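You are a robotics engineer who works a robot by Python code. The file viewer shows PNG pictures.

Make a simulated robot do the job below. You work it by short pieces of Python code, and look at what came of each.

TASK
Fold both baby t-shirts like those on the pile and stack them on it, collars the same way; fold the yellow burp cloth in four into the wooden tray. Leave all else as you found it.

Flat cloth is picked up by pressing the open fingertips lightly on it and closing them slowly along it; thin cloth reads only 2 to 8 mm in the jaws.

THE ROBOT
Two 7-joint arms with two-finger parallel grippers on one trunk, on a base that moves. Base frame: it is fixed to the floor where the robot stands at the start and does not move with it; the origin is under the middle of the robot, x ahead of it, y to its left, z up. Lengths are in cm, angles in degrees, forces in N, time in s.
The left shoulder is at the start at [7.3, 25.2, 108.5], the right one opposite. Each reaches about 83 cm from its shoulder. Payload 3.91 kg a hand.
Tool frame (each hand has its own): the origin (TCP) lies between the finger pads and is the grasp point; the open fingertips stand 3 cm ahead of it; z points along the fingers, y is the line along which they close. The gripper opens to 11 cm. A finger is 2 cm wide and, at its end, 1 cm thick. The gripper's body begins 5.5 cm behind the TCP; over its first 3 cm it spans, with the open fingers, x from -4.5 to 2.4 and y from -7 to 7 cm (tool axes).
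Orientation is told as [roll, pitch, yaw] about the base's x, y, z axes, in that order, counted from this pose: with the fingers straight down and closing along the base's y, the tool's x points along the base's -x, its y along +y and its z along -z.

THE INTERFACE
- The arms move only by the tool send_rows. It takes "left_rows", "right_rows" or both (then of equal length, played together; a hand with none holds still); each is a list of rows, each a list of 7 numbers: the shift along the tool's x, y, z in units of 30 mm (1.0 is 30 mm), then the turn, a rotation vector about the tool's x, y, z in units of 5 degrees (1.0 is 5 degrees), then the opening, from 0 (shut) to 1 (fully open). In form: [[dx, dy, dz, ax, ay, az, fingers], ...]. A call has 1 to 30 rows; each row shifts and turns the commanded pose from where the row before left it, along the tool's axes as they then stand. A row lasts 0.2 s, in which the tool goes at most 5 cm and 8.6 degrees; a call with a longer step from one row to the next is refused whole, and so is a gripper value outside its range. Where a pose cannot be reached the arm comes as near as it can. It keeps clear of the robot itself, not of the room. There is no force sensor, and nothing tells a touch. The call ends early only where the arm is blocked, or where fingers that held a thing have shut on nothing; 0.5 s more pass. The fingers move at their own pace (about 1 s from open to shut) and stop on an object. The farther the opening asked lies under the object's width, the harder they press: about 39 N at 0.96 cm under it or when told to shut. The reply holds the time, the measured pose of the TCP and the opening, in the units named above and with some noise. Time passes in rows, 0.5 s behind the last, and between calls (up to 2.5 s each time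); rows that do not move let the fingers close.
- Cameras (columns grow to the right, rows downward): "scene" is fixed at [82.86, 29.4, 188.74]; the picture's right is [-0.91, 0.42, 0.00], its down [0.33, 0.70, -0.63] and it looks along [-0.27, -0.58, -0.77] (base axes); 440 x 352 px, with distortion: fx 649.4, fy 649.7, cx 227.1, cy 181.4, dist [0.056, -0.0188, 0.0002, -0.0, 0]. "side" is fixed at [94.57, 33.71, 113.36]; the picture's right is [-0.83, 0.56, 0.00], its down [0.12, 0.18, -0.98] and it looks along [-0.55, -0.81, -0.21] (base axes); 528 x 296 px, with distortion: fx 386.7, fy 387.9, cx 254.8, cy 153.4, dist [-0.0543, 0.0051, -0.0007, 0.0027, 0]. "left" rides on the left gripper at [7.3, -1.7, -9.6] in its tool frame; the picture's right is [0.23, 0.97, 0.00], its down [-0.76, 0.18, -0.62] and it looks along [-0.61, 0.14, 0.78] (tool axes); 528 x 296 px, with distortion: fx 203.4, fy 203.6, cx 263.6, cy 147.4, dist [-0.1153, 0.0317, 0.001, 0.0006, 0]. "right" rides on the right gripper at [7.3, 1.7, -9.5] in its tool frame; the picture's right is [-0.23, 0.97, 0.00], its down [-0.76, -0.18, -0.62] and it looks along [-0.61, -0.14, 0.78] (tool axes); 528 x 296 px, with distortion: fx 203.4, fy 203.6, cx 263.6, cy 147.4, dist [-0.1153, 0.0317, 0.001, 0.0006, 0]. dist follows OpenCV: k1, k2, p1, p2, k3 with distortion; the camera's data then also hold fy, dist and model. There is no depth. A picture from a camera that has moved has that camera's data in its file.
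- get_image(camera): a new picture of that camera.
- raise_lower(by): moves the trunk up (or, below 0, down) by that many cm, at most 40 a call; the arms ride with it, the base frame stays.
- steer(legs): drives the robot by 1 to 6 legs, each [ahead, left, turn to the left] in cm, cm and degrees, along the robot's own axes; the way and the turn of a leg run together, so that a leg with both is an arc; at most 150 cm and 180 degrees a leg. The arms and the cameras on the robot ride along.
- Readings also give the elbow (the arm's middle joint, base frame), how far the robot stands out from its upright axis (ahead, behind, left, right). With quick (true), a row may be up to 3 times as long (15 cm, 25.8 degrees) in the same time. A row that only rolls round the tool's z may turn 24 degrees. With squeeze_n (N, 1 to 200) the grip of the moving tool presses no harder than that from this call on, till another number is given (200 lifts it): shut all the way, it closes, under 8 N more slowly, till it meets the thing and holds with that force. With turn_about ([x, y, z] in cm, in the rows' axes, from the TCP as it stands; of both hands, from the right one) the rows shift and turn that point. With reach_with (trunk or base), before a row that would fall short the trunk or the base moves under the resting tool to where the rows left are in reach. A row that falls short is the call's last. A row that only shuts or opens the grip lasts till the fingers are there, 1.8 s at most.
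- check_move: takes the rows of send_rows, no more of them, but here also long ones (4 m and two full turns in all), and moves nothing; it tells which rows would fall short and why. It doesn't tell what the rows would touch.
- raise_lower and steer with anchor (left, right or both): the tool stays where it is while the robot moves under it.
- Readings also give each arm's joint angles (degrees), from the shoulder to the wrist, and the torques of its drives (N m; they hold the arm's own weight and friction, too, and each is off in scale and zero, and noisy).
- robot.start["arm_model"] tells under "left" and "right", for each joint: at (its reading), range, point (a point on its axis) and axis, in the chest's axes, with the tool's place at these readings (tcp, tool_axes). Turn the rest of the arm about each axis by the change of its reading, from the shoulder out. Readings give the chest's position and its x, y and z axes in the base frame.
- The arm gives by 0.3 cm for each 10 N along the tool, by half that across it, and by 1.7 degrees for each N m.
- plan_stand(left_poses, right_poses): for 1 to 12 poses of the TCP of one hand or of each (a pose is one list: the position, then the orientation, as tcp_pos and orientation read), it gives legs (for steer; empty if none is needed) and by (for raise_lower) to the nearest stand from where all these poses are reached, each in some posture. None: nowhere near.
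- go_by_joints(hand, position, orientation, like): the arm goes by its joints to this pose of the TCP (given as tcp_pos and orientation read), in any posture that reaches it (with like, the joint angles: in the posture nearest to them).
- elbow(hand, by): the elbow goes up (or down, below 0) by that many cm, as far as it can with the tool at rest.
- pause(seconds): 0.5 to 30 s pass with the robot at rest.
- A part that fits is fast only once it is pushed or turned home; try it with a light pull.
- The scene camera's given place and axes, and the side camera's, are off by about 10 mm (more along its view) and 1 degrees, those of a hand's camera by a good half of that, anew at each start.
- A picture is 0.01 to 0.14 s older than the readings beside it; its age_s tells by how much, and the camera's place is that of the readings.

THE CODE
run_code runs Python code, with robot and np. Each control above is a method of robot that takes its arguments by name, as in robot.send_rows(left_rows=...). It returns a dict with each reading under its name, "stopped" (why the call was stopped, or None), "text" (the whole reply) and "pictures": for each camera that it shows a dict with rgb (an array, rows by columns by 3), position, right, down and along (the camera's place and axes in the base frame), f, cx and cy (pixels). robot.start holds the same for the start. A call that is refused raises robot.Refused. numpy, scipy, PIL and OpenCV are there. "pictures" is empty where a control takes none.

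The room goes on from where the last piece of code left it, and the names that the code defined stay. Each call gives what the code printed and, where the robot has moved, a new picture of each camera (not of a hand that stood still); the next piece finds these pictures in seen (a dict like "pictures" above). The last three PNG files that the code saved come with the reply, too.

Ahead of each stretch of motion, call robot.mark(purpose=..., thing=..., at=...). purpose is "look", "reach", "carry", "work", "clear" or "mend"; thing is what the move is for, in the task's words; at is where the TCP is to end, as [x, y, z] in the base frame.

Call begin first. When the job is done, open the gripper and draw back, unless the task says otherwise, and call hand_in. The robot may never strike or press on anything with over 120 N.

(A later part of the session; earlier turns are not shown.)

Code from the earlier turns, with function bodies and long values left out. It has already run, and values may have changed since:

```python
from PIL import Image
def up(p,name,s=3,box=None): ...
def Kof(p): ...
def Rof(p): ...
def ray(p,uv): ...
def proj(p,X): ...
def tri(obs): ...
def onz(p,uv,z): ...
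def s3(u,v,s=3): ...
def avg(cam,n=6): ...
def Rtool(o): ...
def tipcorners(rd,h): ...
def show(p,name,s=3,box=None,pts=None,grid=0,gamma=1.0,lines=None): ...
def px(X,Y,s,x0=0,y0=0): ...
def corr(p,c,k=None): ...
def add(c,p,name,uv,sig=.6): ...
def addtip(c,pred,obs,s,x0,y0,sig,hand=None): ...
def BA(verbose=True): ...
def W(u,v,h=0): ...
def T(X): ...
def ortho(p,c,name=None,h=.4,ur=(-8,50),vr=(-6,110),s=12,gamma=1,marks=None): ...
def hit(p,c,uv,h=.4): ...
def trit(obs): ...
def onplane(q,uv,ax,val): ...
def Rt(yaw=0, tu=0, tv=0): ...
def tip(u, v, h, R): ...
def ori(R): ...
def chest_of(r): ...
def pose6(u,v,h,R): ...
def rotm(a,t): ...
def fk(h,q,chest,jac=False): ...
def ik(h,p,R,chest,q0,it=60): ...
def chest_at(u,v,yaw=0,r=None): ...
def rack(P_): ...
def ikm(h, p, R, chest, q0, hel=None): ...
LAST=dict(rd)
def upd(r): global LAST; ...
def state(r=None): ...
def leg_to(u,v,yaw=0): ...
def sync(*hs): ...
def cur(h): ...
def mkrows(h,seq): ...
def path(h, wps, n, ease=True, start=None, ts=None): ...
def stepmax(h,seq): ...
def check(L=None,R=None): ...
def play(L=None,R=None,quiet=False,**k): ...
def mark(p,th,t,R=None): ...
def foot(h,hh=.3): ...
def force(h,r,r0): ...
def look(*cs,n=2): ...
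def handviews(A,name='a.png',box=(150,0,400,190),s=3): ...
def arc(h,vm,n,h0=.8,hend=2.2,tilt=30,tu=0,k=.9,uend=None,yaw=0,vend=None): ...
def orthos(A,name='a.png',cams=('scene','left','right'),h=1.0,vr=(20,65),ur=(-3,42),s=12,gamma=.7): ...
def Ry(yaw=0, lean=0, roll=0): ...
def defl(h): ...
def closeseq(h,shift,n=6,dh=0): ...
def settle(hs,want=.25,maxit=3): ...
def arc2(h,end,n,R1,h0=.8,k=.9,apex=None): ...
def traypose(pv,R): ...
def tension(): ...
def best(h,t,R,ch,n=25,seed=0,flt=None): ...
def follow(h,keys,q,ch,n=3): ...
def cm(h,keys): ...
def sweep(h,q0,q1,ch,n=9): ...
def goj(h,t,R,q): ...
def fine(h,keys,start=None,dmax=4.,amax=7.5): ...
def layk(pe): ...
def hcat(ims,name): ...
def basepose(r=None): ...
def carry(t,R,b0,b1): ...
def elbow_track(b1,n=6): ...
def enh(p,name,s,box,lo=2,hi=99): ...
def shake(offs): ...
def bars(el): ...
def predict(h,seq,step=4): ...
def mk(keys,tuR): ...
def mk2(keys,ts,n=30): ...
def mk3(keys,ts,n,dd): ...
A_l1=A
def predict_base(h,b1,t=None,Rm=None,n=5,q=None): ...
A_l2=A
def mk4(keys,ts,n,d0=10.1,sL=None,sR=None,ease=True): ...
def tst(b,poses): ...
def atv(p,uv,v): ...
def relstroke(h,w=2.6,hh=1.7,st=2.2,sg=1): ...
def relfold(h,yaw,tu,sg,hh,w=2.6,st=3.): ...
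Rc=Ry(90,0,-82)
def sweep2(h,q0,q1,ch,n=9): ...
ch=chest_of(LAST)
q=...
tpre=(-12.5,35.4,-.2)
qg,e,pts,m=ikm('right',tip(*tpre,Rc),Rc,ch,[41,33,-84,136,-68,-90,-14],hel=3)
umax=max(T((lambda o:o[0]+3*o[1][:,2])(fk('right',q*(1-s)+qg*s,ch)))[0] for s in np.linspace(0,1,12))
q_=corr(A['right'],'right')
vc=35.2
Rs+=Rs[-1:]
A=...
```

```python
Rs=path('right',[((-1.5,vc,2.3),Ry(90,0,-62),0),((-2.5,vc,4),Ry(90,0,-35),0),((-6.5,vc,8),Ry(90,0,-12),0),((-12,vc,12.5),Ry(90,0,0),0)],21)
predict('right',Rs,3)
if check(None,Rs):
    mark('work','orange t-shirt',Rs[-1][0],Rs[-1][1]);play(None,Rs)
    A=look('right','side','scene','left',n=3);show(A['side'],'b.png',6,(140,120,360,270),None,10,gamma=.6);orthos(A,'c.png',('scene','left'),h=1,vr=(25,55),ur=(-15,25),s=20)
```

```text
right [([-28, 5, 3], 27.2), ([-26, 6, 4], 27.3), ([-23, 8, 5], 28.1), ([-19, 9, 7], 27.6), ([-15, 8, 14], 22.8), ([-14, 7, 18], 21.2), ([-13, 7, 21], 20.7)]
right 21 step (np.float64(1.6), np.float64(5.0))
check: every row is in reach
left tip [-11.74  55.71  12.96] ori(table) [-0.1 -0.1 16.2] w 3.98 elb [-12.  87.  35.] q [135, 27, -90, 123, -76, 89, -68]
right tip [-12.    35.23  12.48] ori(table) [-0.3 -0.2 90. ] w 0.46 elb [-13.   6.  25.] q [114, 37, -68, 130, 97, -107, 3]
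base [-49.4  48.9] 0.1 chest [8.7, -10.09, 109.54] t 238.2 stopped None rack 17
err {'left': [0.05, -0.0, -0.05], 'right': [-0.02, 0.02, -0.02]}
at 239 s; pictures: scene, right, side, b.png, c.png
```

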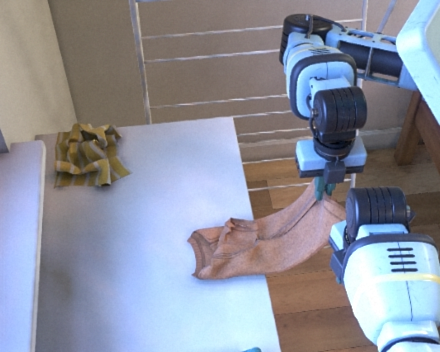

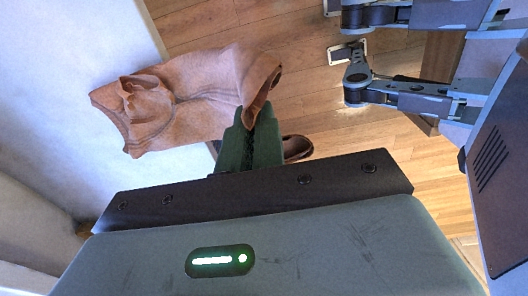

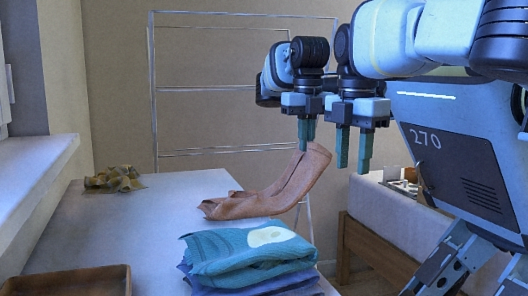

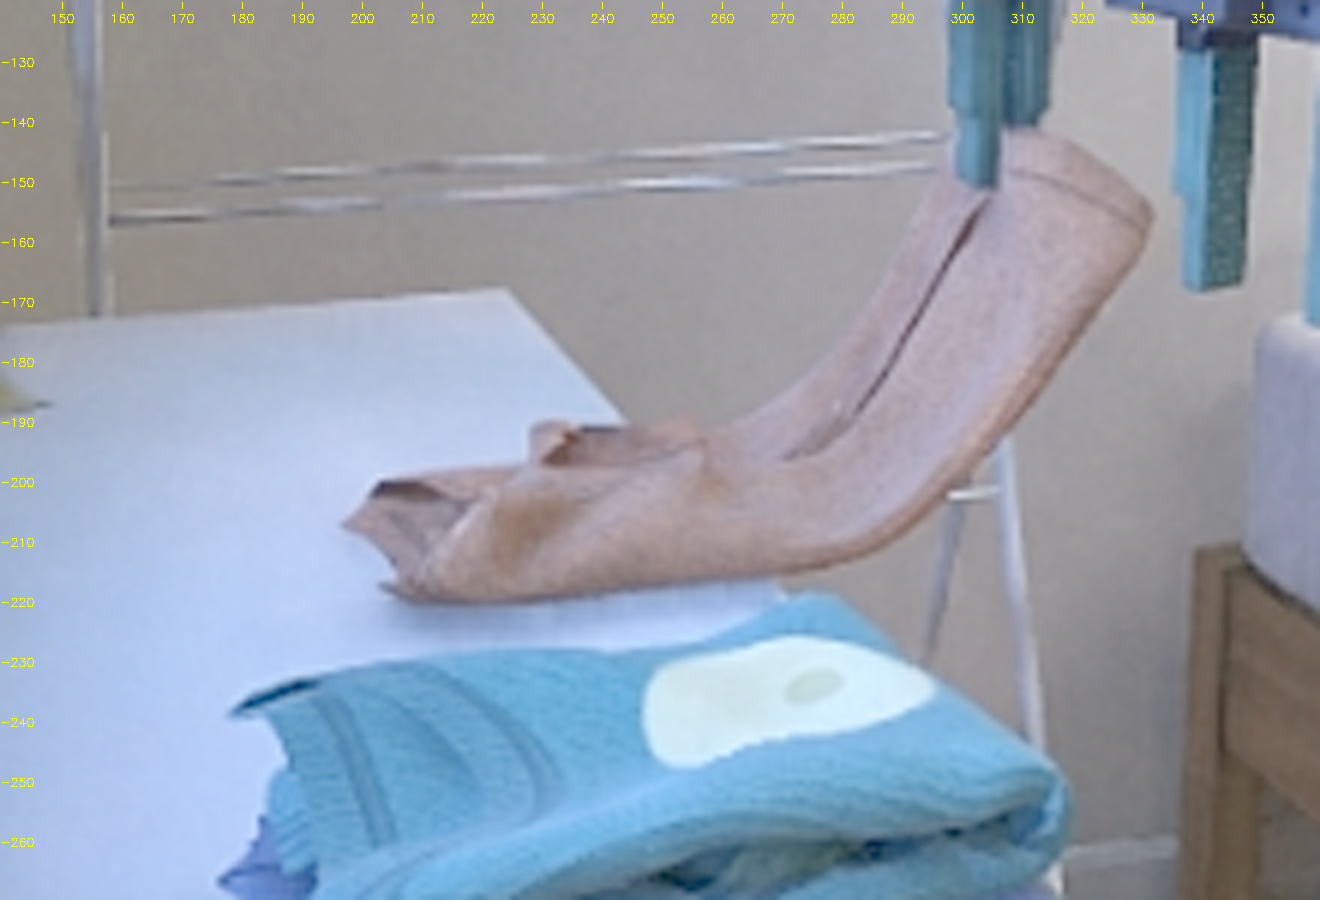

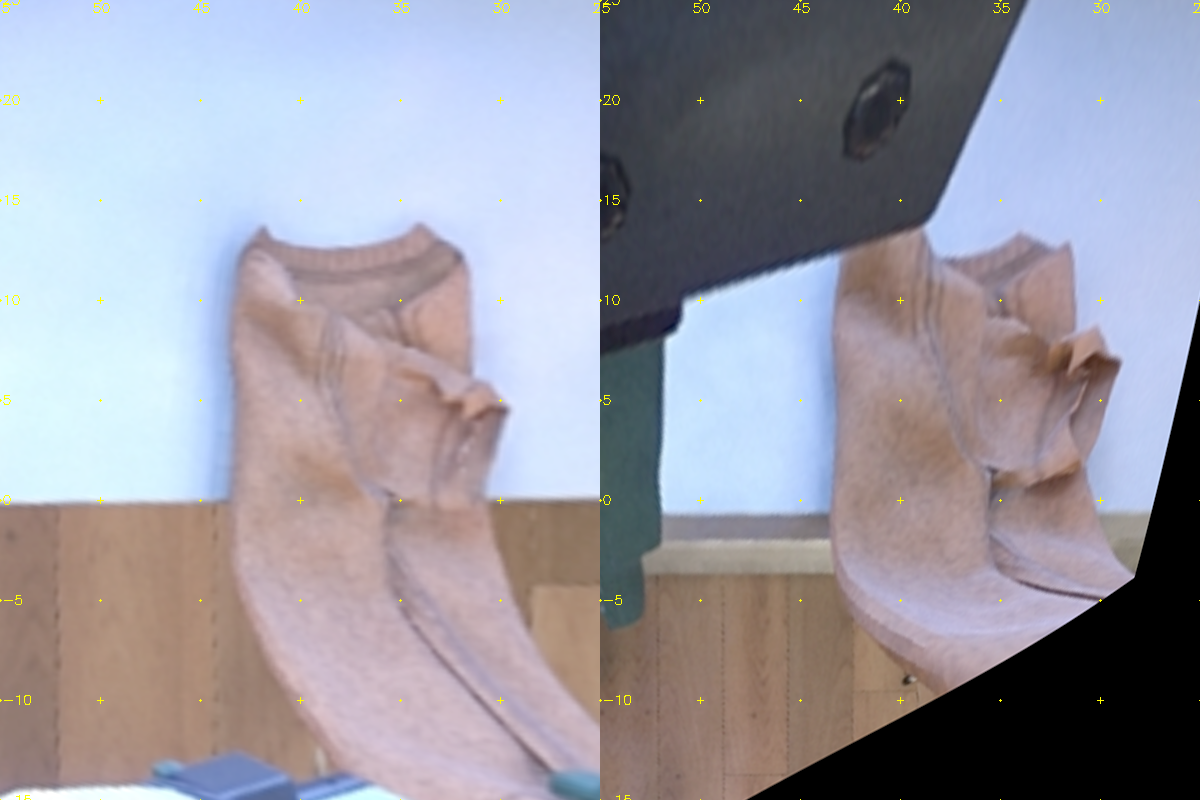

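```python
Rs=path('right',[((-7.8,35.5,16),Ry(90,0,4),0),((.7,35.8,16),Ry(90,0,9),0),((7.2,36,11),Ry(90,0,13),0),((9.8,36.1,6.2),Ry(90,0,16),0),((10.3,36.1,3.7),Ry(90,0,18),0)],21,ts=[0,4.5,9.5,14,18,21])
predict('right',Rs,3)
if check(None,Rs):
    mark('work','orange t-shirt',Rs[-1][0],Rs[-1][1]);play(None,Rs)
    A=look('right','side','scene','left',n=3);show(A['side'],'b.png',8,(170,160,330,260),None,10,gamma=.6);orthos(A,'c.png',('scene','left','right'),h=1.5,vr=(25,50),ur=(-10,22),s=20)
```

```text
right [([-13, 7, 26], 20.1), ([-12, 8, 27], 21.3), ([-11, 10, 27], 23.8), ([-10, 14, 26], 26.2), ([-9, 17, 25], 29.3), ([-9, 18, 24], 31.4), ([-9, 19, 23], 32.5)]
right 21 step (np.float64(2.6), np.float64(1.2))
check: every row is in reach
left tip [-11.74  55.71  12.97] ori(table) [-0.1 -0.1 16.2] w 3.98 elb [-12.  87.  35.] q [135, 27, -90, 123, -76, 89, -68]
right tip [10.39 36.07  3.81] ori(table) [17.5 -0.  89.8] w 0.46 elb [-9. 19. 26.] q [119, 14, -91, 53, 101, -101, -50]
base [-49.4  48.9] 0.1 chest [8.69, -10.08, 109.59] t 243.3 stopped None rack 28
err {'left': [0.05, -0.0, -0.04], 'right': [0.06, -0.03, 0.12]}
at 243 s; pictures: scene, right, side, b.png, c.png
```

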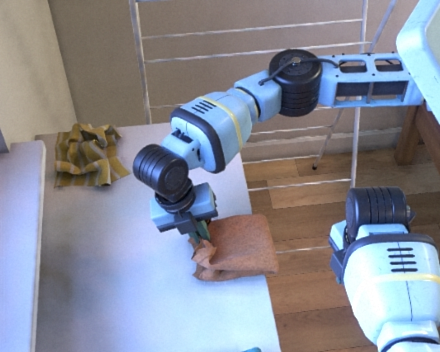

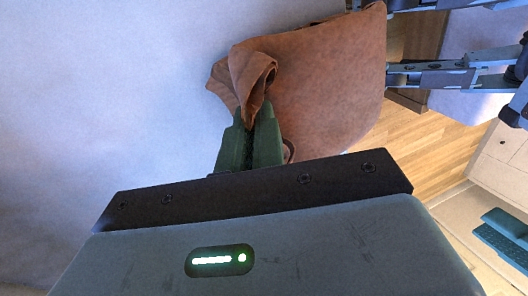

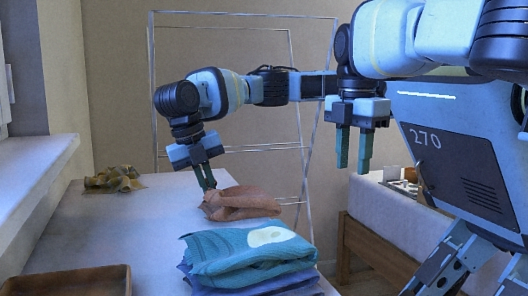

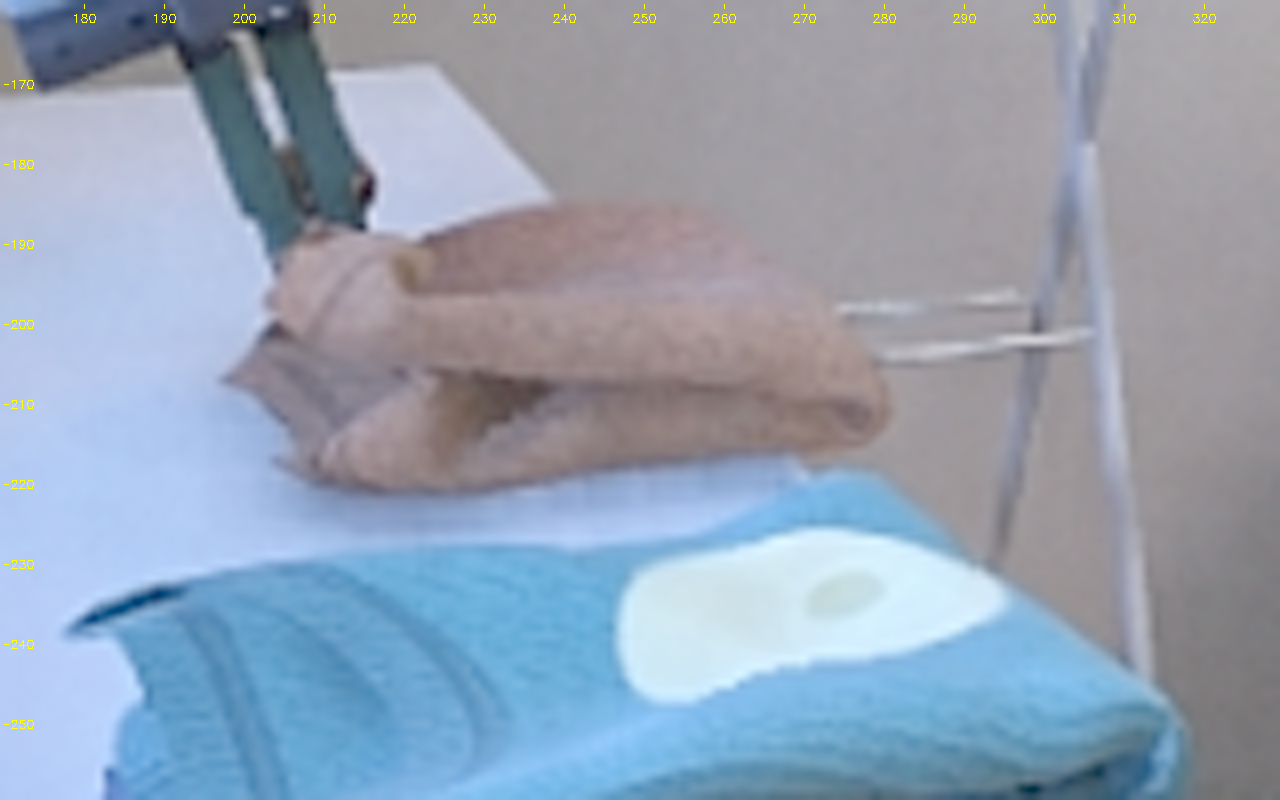

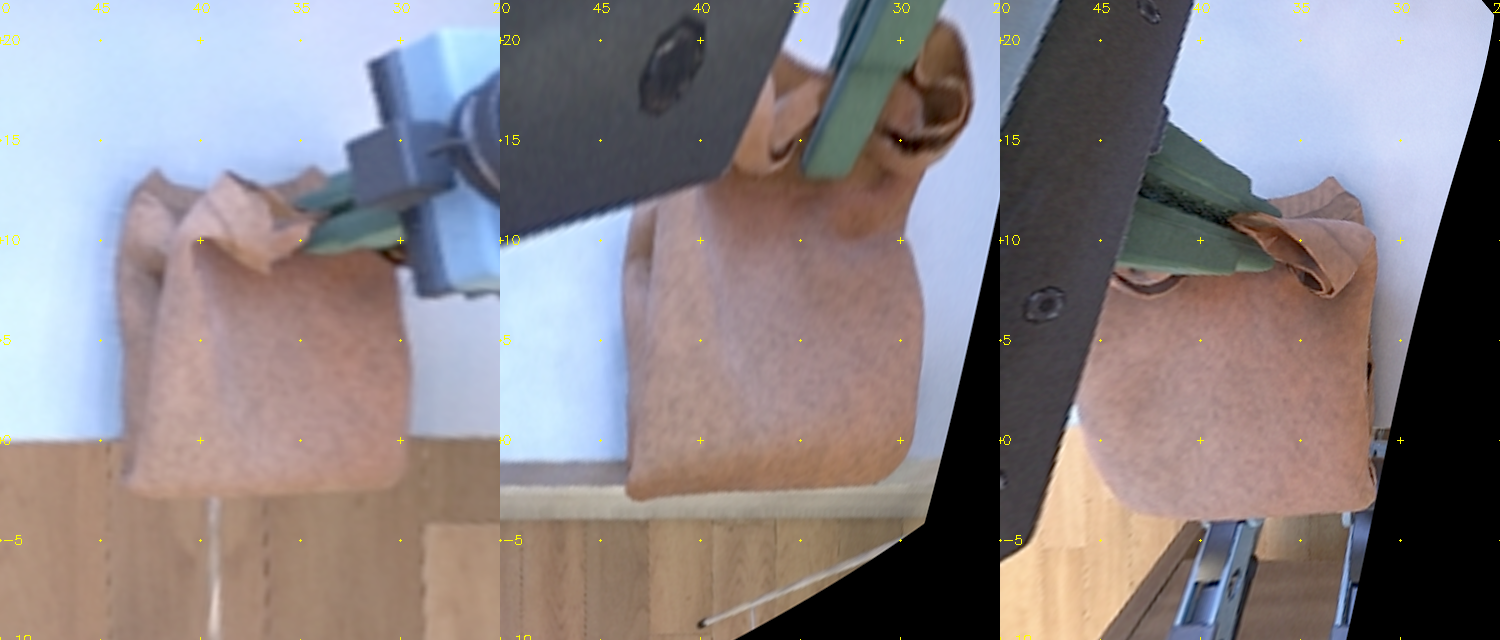

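```python
v_=36.1
Rs=path('right',[((11.6,v_,3.4),Ry(90,0,14),3),((14.6,v_,3.2),Ry(90,0,8),3),((15.5,34,7.5),Ry(86,0,0),3),((13,24,14),Ry(70,0,-5),3)],17,ts=[0,4,8,12,17])
if check(None,Rs):
    mark('clear','orange t-shirt',Rs[-1][0],Rs[-1][1]);play(None,Rs)
    A=look('right','side','scene','left',n=3);show(A['side'],'b.png',8,(170,160,330,260),None,10,gamma=.6);orthos(A,'c.png',('scene','left','right'),h=2.5,vr=(25,50),ur=(-10,22),s=20)
```

```text
right 17 step (np.float64(2.4), np.float64(3.6))
check: every row is in reach
left tip [-11.74  55.73  12.97] ori(table) [-0.1 -0.1 16.2] w 3.98 elb [-12.  87.  35.] q [135, 27, -90, 123, -76, 89, -68]
right tip [12.96 24.03 14.14] ori(table) [-5.2 -0.1 70.1] w 2.97 elb [-14.   6.  32.] q [131, 37, -91, 78, 93, -94, -28]
base [-49.4  48.9] 0.1 chest [8.71, -10.07, 109.56] t 247.3 stopped None rack 14
err {'left': [0.06, 0.02, -0.04], 'right': [-0.05, 0.02, 0.14]}
at 247 s; pictures: scene, right, side, b.png, c.png
```

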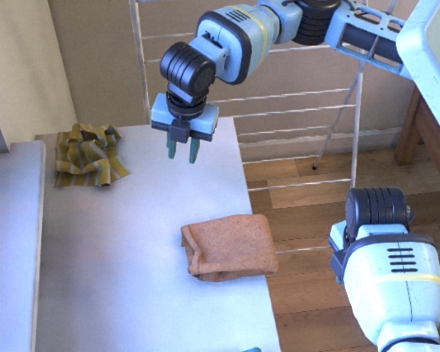

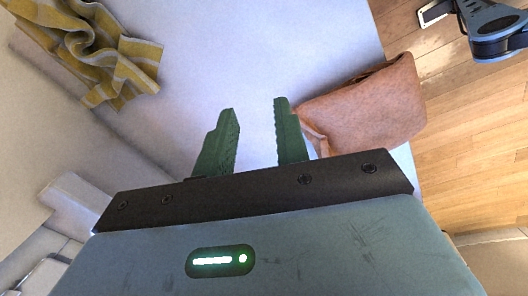

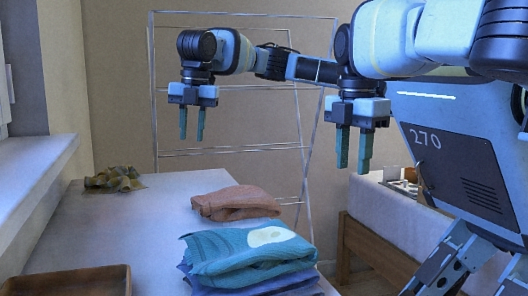

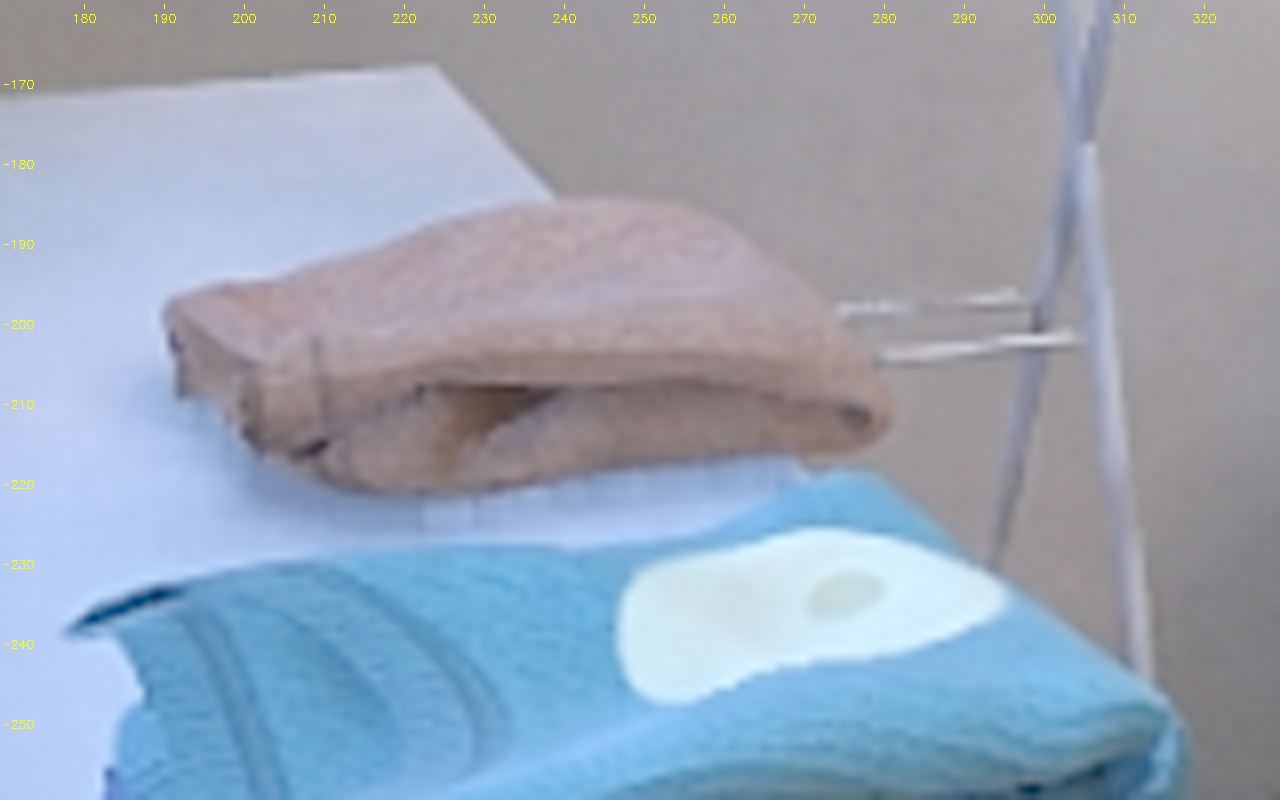

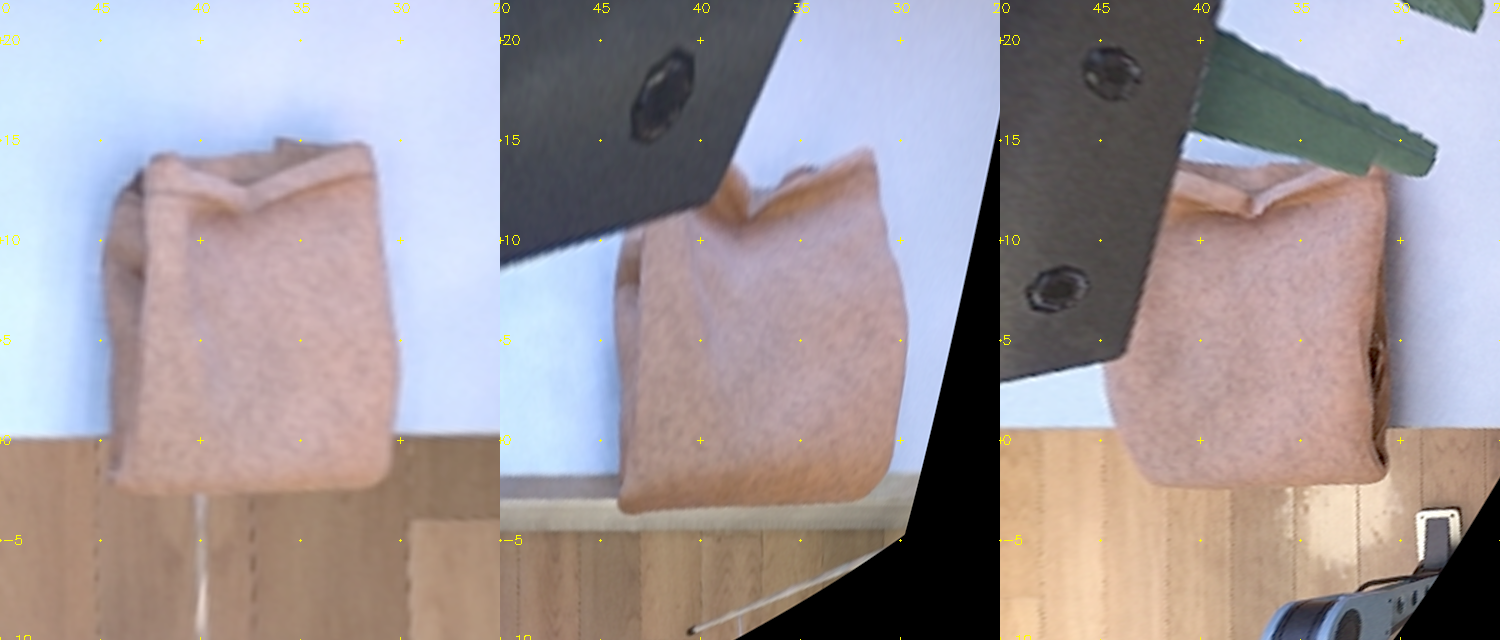

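```python
q_=corr(A['side'],'side')
print('top right',onplane(q_,(245,184.5),1,32.5),'top mid?',onplane(q_,(258,195),1,40),'left top',onplane(q_,(255,202),1,42.8),'nose left',onplane(q_,(280.5,210),1,43.5),'nose bottom',onplane(q_,(274,216),1,43.5))
print('pile top',onplane(q_,(273,219),1,62),onplane(q_,(220,227.5),1,62.5),onplane(q_,(315,250),1,74.5),onplane(q_,(178,238),1,63))
Image.fromarray(np.hstack([ortho(A_l2['left'],'left',None,6.5,(-2,28),(55,80),24,.8),ortho(A['side'],'side',None,6.5,(-2,28),(55,80),24,.8),ortho(A_l1['left'],'left',None,5.5,(-2,28),(55,80),24,.8)])).save('a.png')
show(A['side'],'b.png',7,(160,200,340,296),None,10,gamma=.7)
show(A_l2['left'],'c.png',6,(295,0,480,190),None,10,gamma=.7)
Rp=Ry(90,0,-60);vn=37.4
ks=[((-10,48,9),Ry(60,0,-5),6),((-8,40.5,4),Ry(88,0,-33),7),((-4.5,vn,2.4),Rp,7.6)]
Ls=path('left',ks,20);check(Ls+[((.6,vn,2.2),Rp,7.6)])
```

```text
top right [ 2.2 32.5  4.4] top mid? [ 1.3 40.   4.2] left top [ 2.8 42.8  3.7] nose left [-2.6 43.5  1.6] nose bottom [-1.2 43.5  0.4]
pile top [ 5.6 62.   7.8] [14.2 62.5  7.6] [ 4.3 74.5  8.3] [20.5 63.   7. ]
left 21 step (np.float64(5.1), np.float64(6.9))
check: every row is in reach
at 247 s; pictures: scene, side, a.png, b.png, c.png
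```

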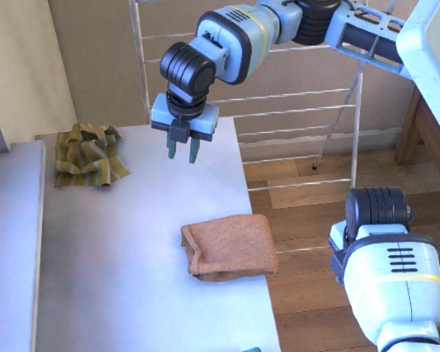

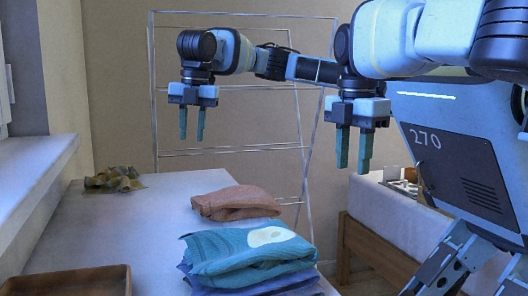

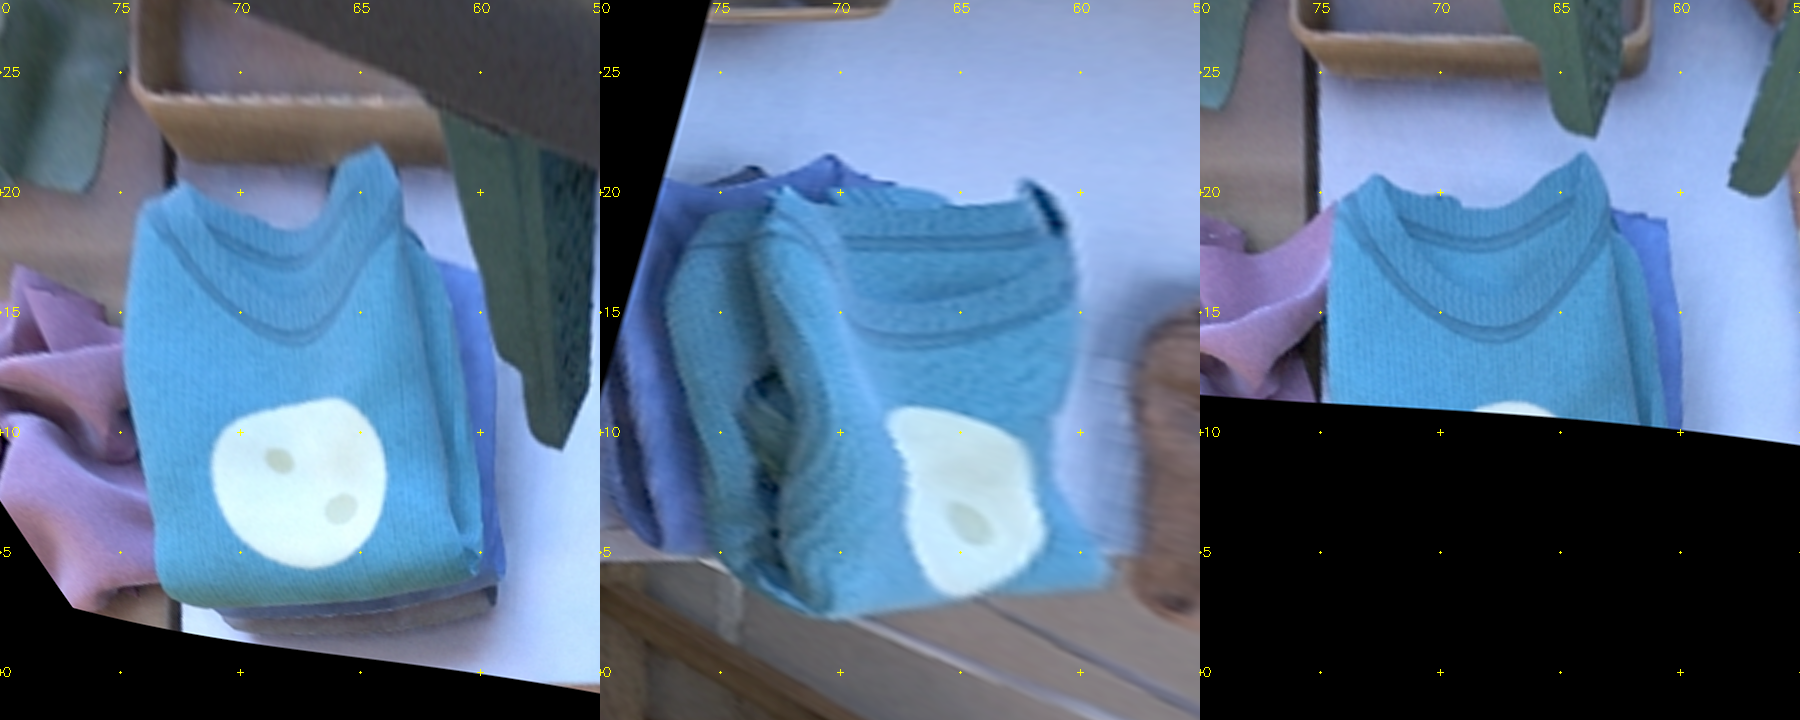

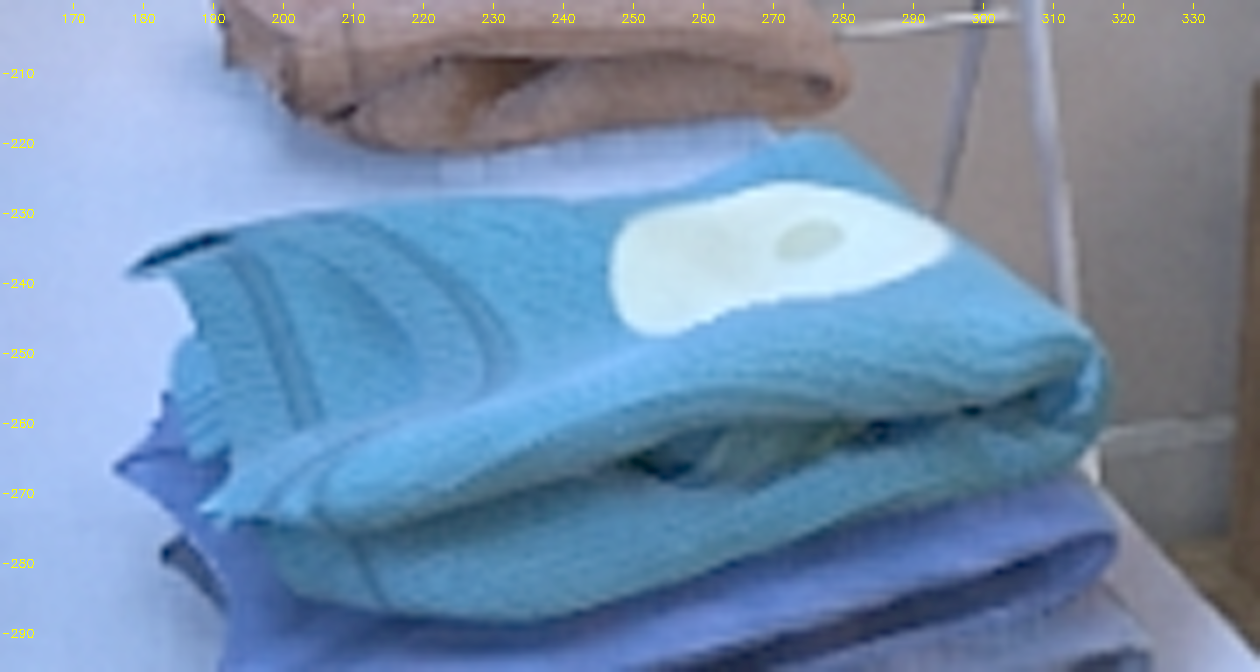

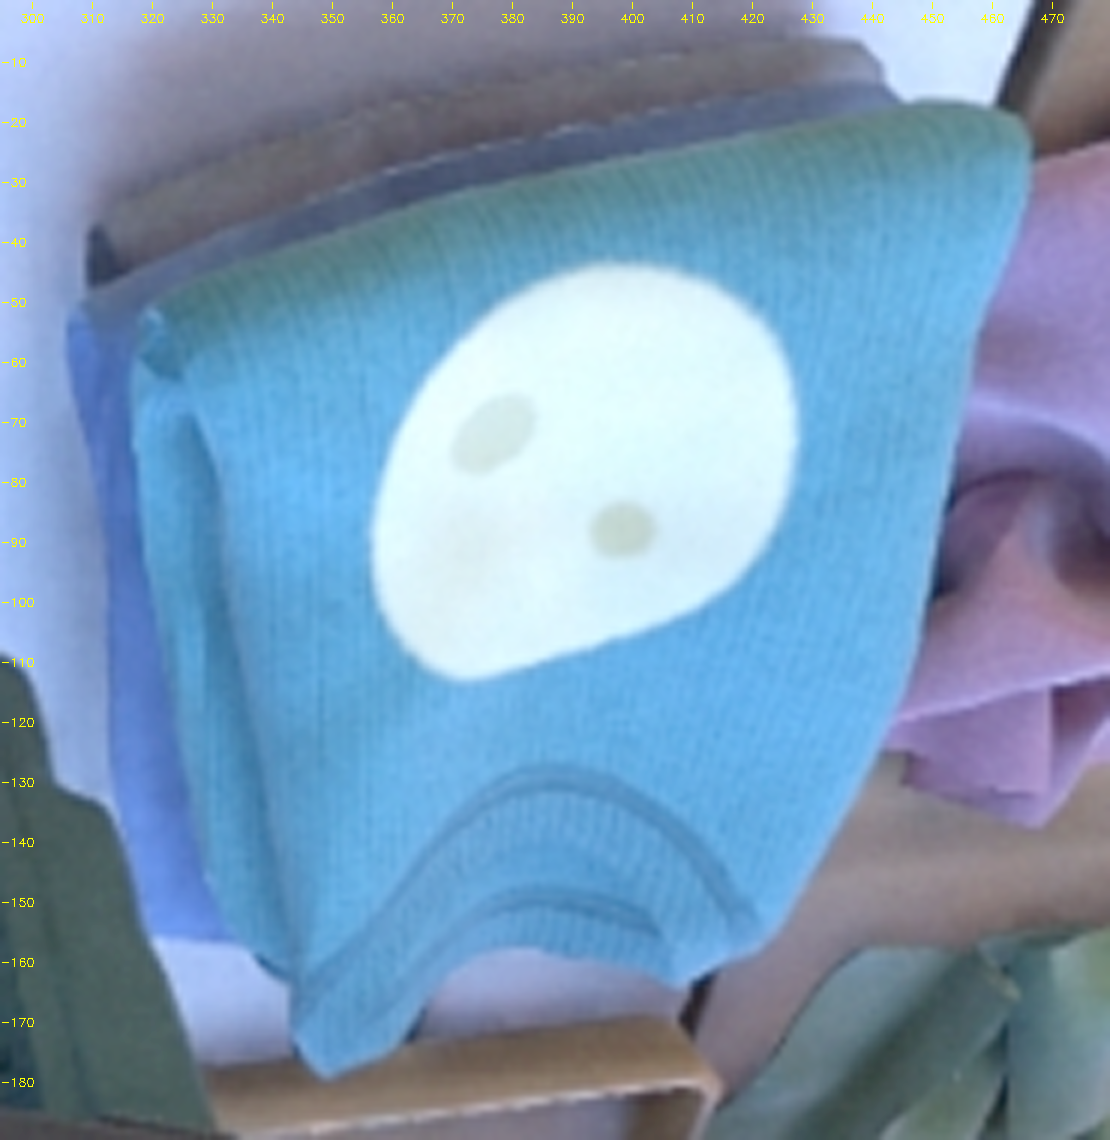

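```python
ks=[((-10,48,9),Ry(60,0,-5),6),((-8,40.5,4),Ry(88,0,-33),7),((-4,vn,2.1),Rp,7.2)]
Ls=path('left',ks,20)
mark('reach','orange t-shirt',(-.7,vn,1.5),Rp);play(Ls)
A=look('left','side','scene',n=3);show(corr(A['left'],'left'),'a.png',4,(100,0,440,200),None,20,gamma=.6,lines=[[W(-.4,v,.5) for v in range(24,70,3)],[W(-.4,v,-1.5) for v in range(24,70,3)]]);show(A['side'],'b.png',8,(170,160,330,260),None,10,gamma=.6)
```

```text
left tip [-3.88 37.34  2.1 ] ori(table) [-60.1   0.1  90. ] w 7.01 elb [-10.  63.  25.] q [119, -15, -114, 105, -147, 104, 36]
right tip [12.95 24.01 14.12] ori(table) [-5.2 -0.1 70.2] w 2.97 elb [-14.   6.  32.] q [131, 36, -91, 78, 93, -94, -28]
base [-49.4  48.9] 0.1 chest [8.68, -10.08, 109.59] t 253.0 stopped None rack 14
err {'left': [0.12, -0.05, 0.0], 'right': [-0.06, 0.01, 0.12]}
at 253 s; pictures: scene, left, side, a.png, b.png
```

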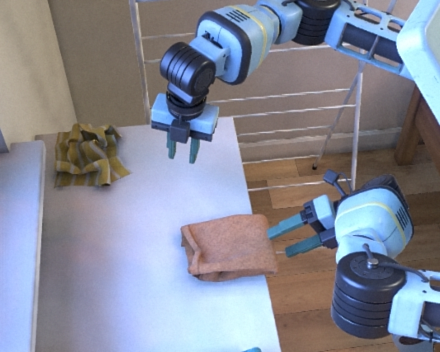

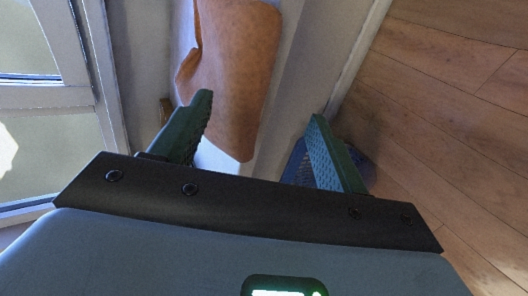

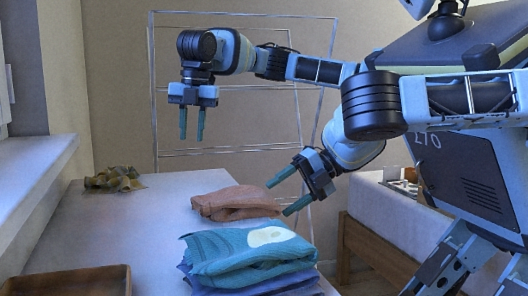

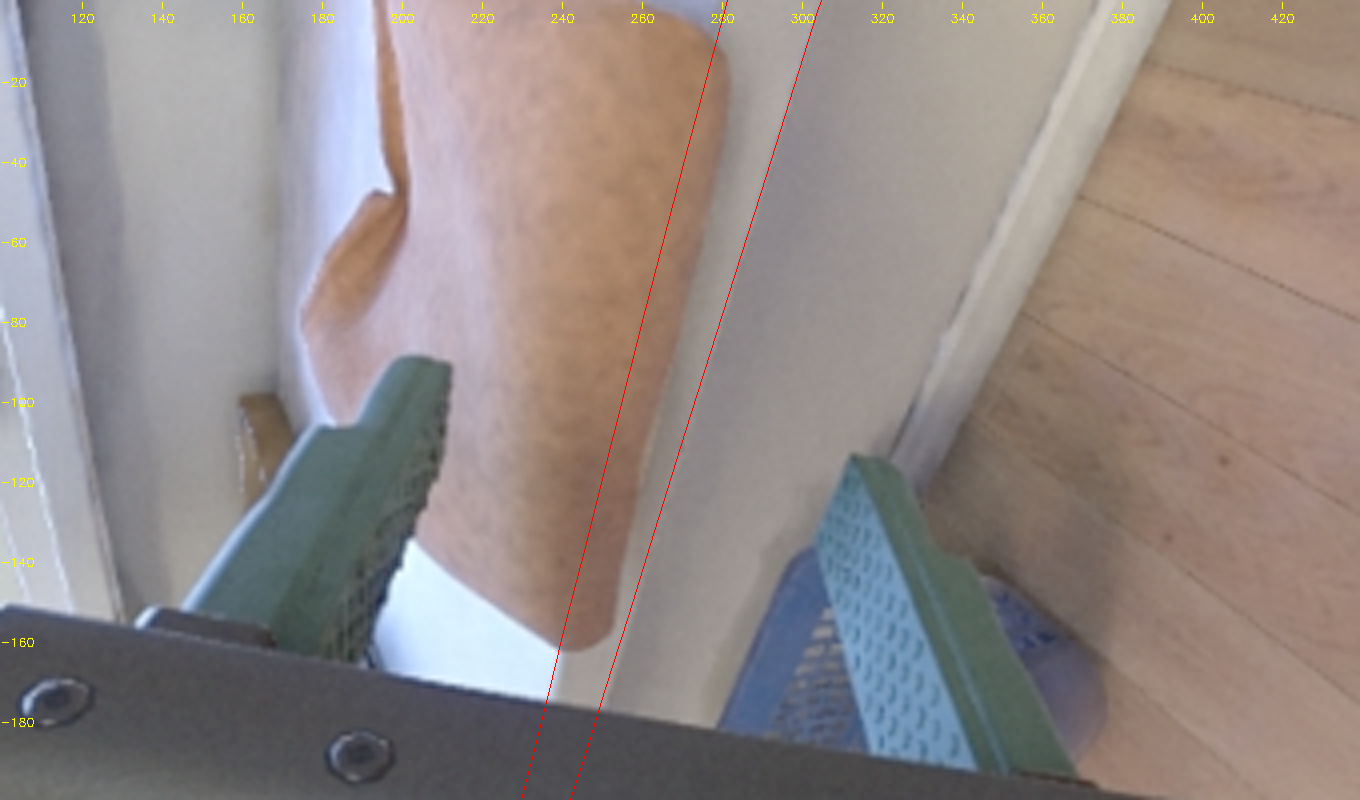

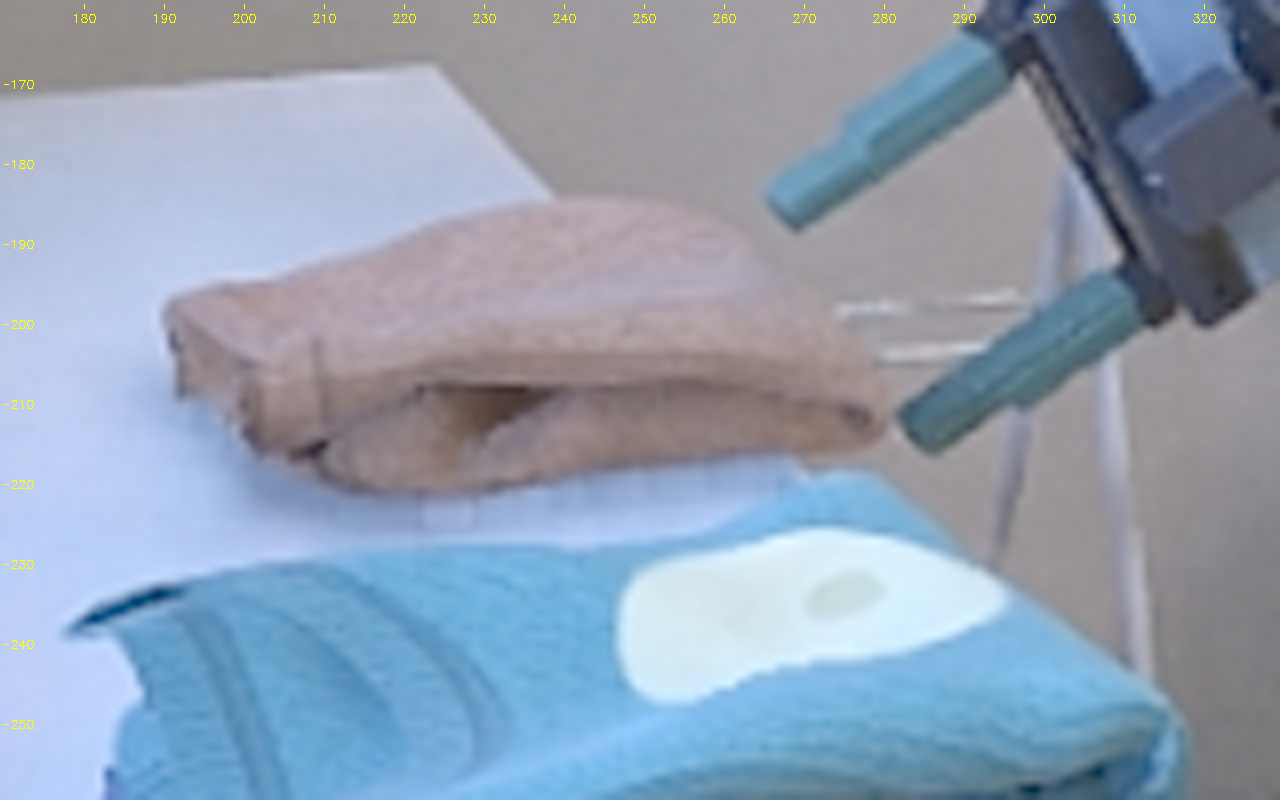

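```python
Ls=path('left',[((.6,vn,1.9),Rp,7.0)],4)
Ls+=path('left',[((-.7,vn,1.5),Rp,0)],8,False,Ls[-1]);Ls+=Ls[-1:]
play(Ls)
A=look('left','side',n=3);show(A['left'],'a.png',4,(100,0,440,200),gamma=.6);show(A['side'],'b.png',8,(170,160,330,260),None,10,gamma=.6)
ks=[((.8,vn,6.5),Ry(90,0,-47),0),((3.5,39,14),Ry(92,0,-24),0),((6,44,22),Ry(115,0,-4),0),((9,53,25),Ry(180),0),((13,62,25),Ry(235,0,5),0),((17.5,67.8,24.6),Ry(275,0,18),0)]
Ls=path('left',ks,40);check(Ls[:30]);check(Ls)
```

```text
left tip [-0.62 37.41  1.59] ori(table) [-60.4  -0.1  90.1] w 0.83 elb [-10.  64.  25.] q [119, -14, -115, 101, -148, 99, 34]
right tip [12.95 24.01 14.11] ori(table) [-5.2 -0.1 70.2] w 2.97 elb [-14.   6.  32.] q [131, 36, -91, 78, 93, -94, -28]
base [-49.4  48.9] 0.1 chest [8.68, -10.08, 109.6] t 255.9 stopped None rack 14
err {'left': [0.07, 0.0, 0.07], 'right': [-0.06, 0.01, 0.11]}
left 30 step (np.float64(2.4), np.float64(7.1))
check: every row is in reach
left 40 step (np.float64(2.4), np.float64(7.1))
check: every row is in reach
at 256 s; pictures: scene, left, side, a.png, b.png
```

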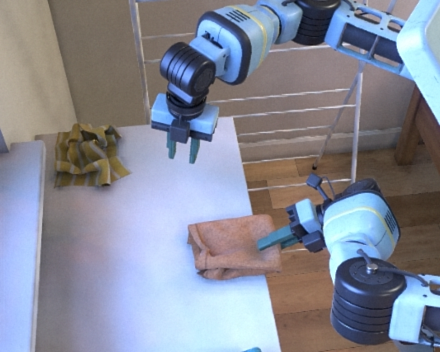

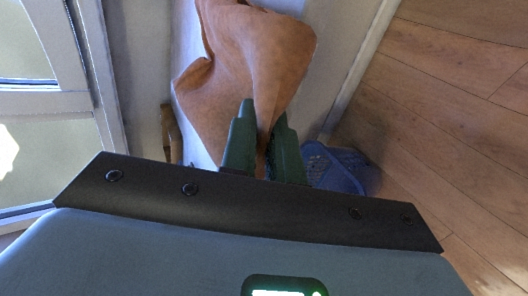

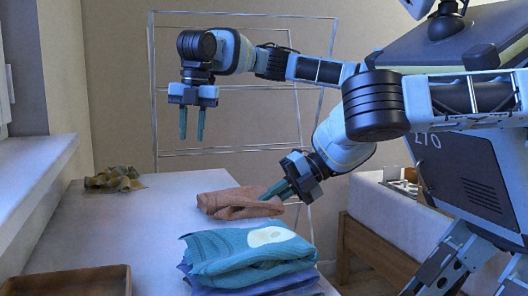

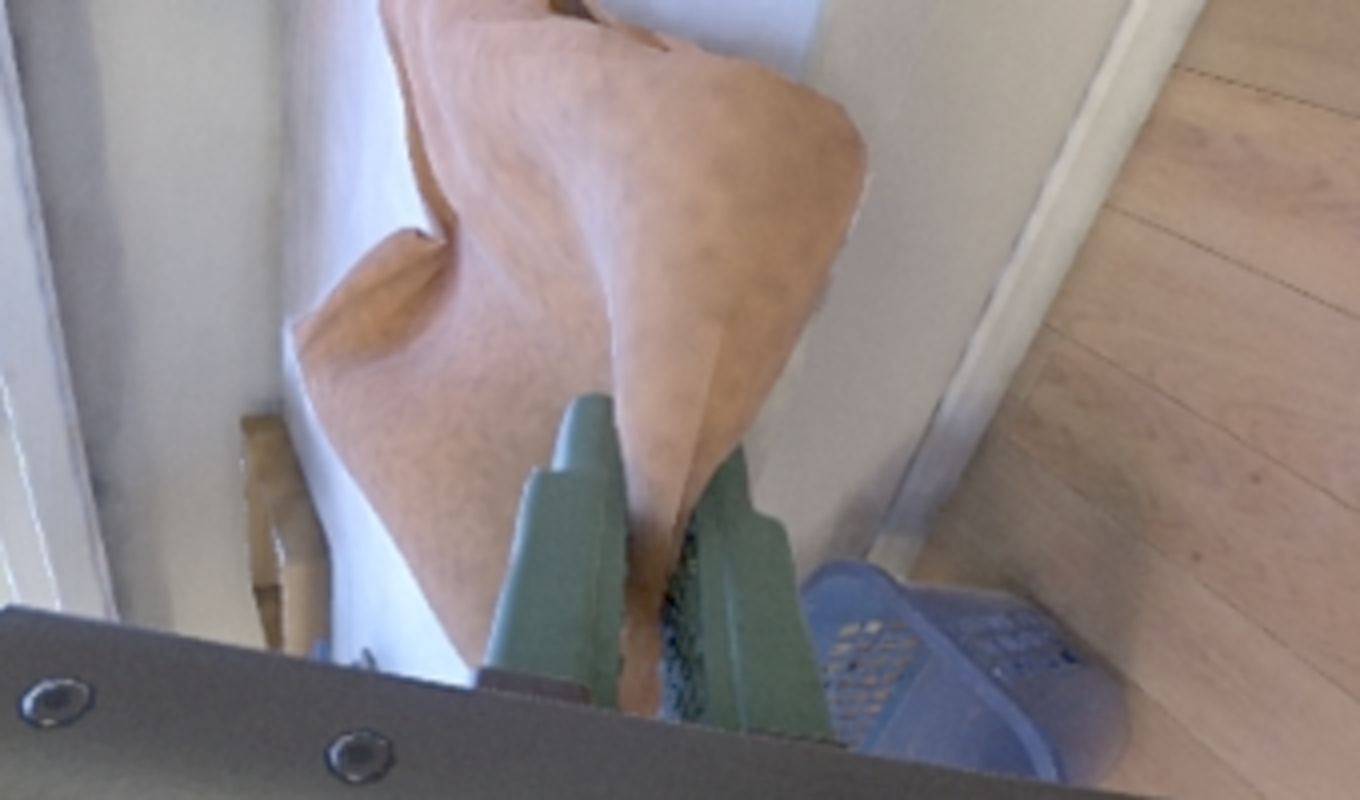

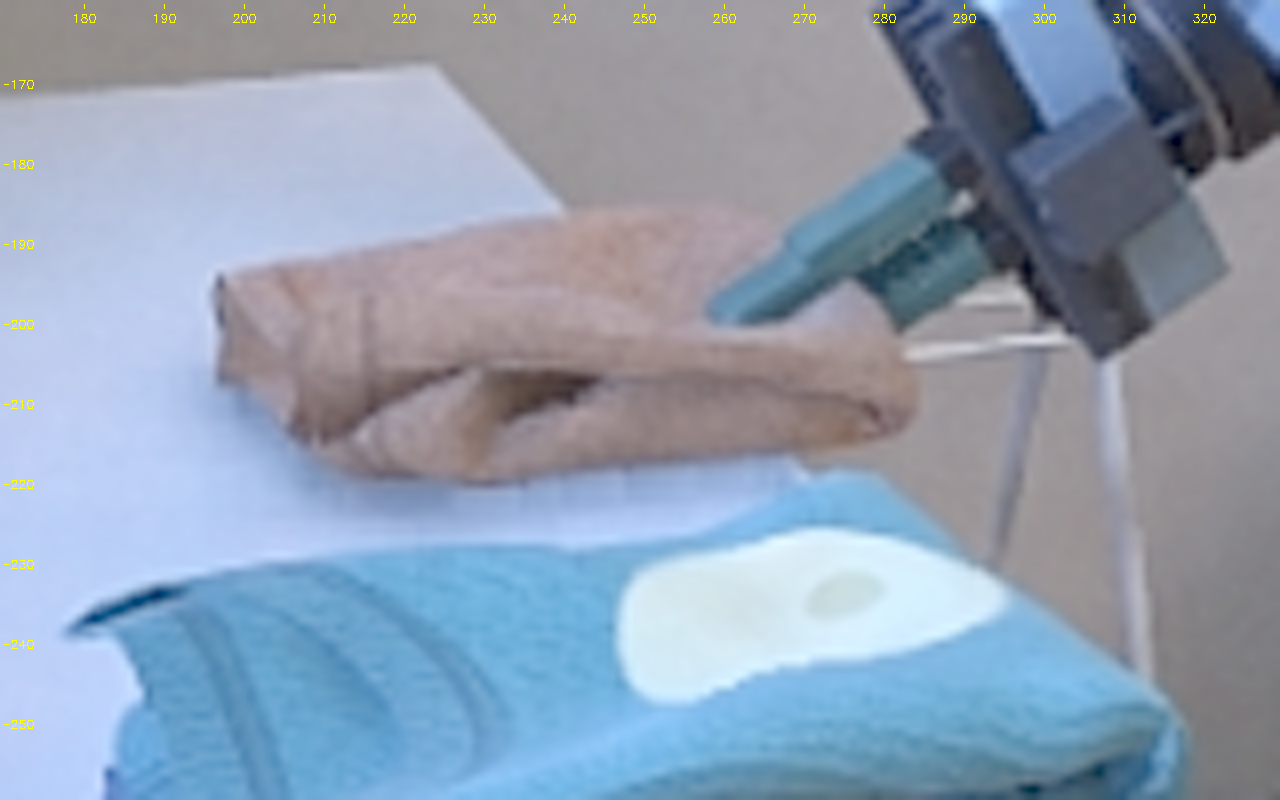

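```python
mark('carry','orange t-shirt',Ls[-1][0],Ls[-1][1]);play(Ls)
A=look('left','side','scene',n=2);show(A['left'],'a.png',3,None,gamma=.6);show(A['side'],'b.png',5,(100,80,360,296),None,10,gamma=.6)
```

```text
left tip [17.58 67.79 24.63] ori(table) [ 17.9   0.  -85.2] w 0.78 elb [-13.  86.  39.] q [144, 26, -98, 69, -85, 88, 138]
right tip [12.96 24.02 14.05] ori(table) [-5.2 -0.1 70.1] w 2.97 elb [-14.   6.  32.] q [131, 36, -91, 78, 93, -94, -28]
base [-49.4  48.9] 0.1 chest [8.68, -10.08, 109.62] t 265.1 stopped None rack 14
err {'left': [0.09, -0.01, 0.03], 'right': [-0.05, 0.01, 0.05]}
at 265 s; pictures: scene, left, side, a.png, b.png
```

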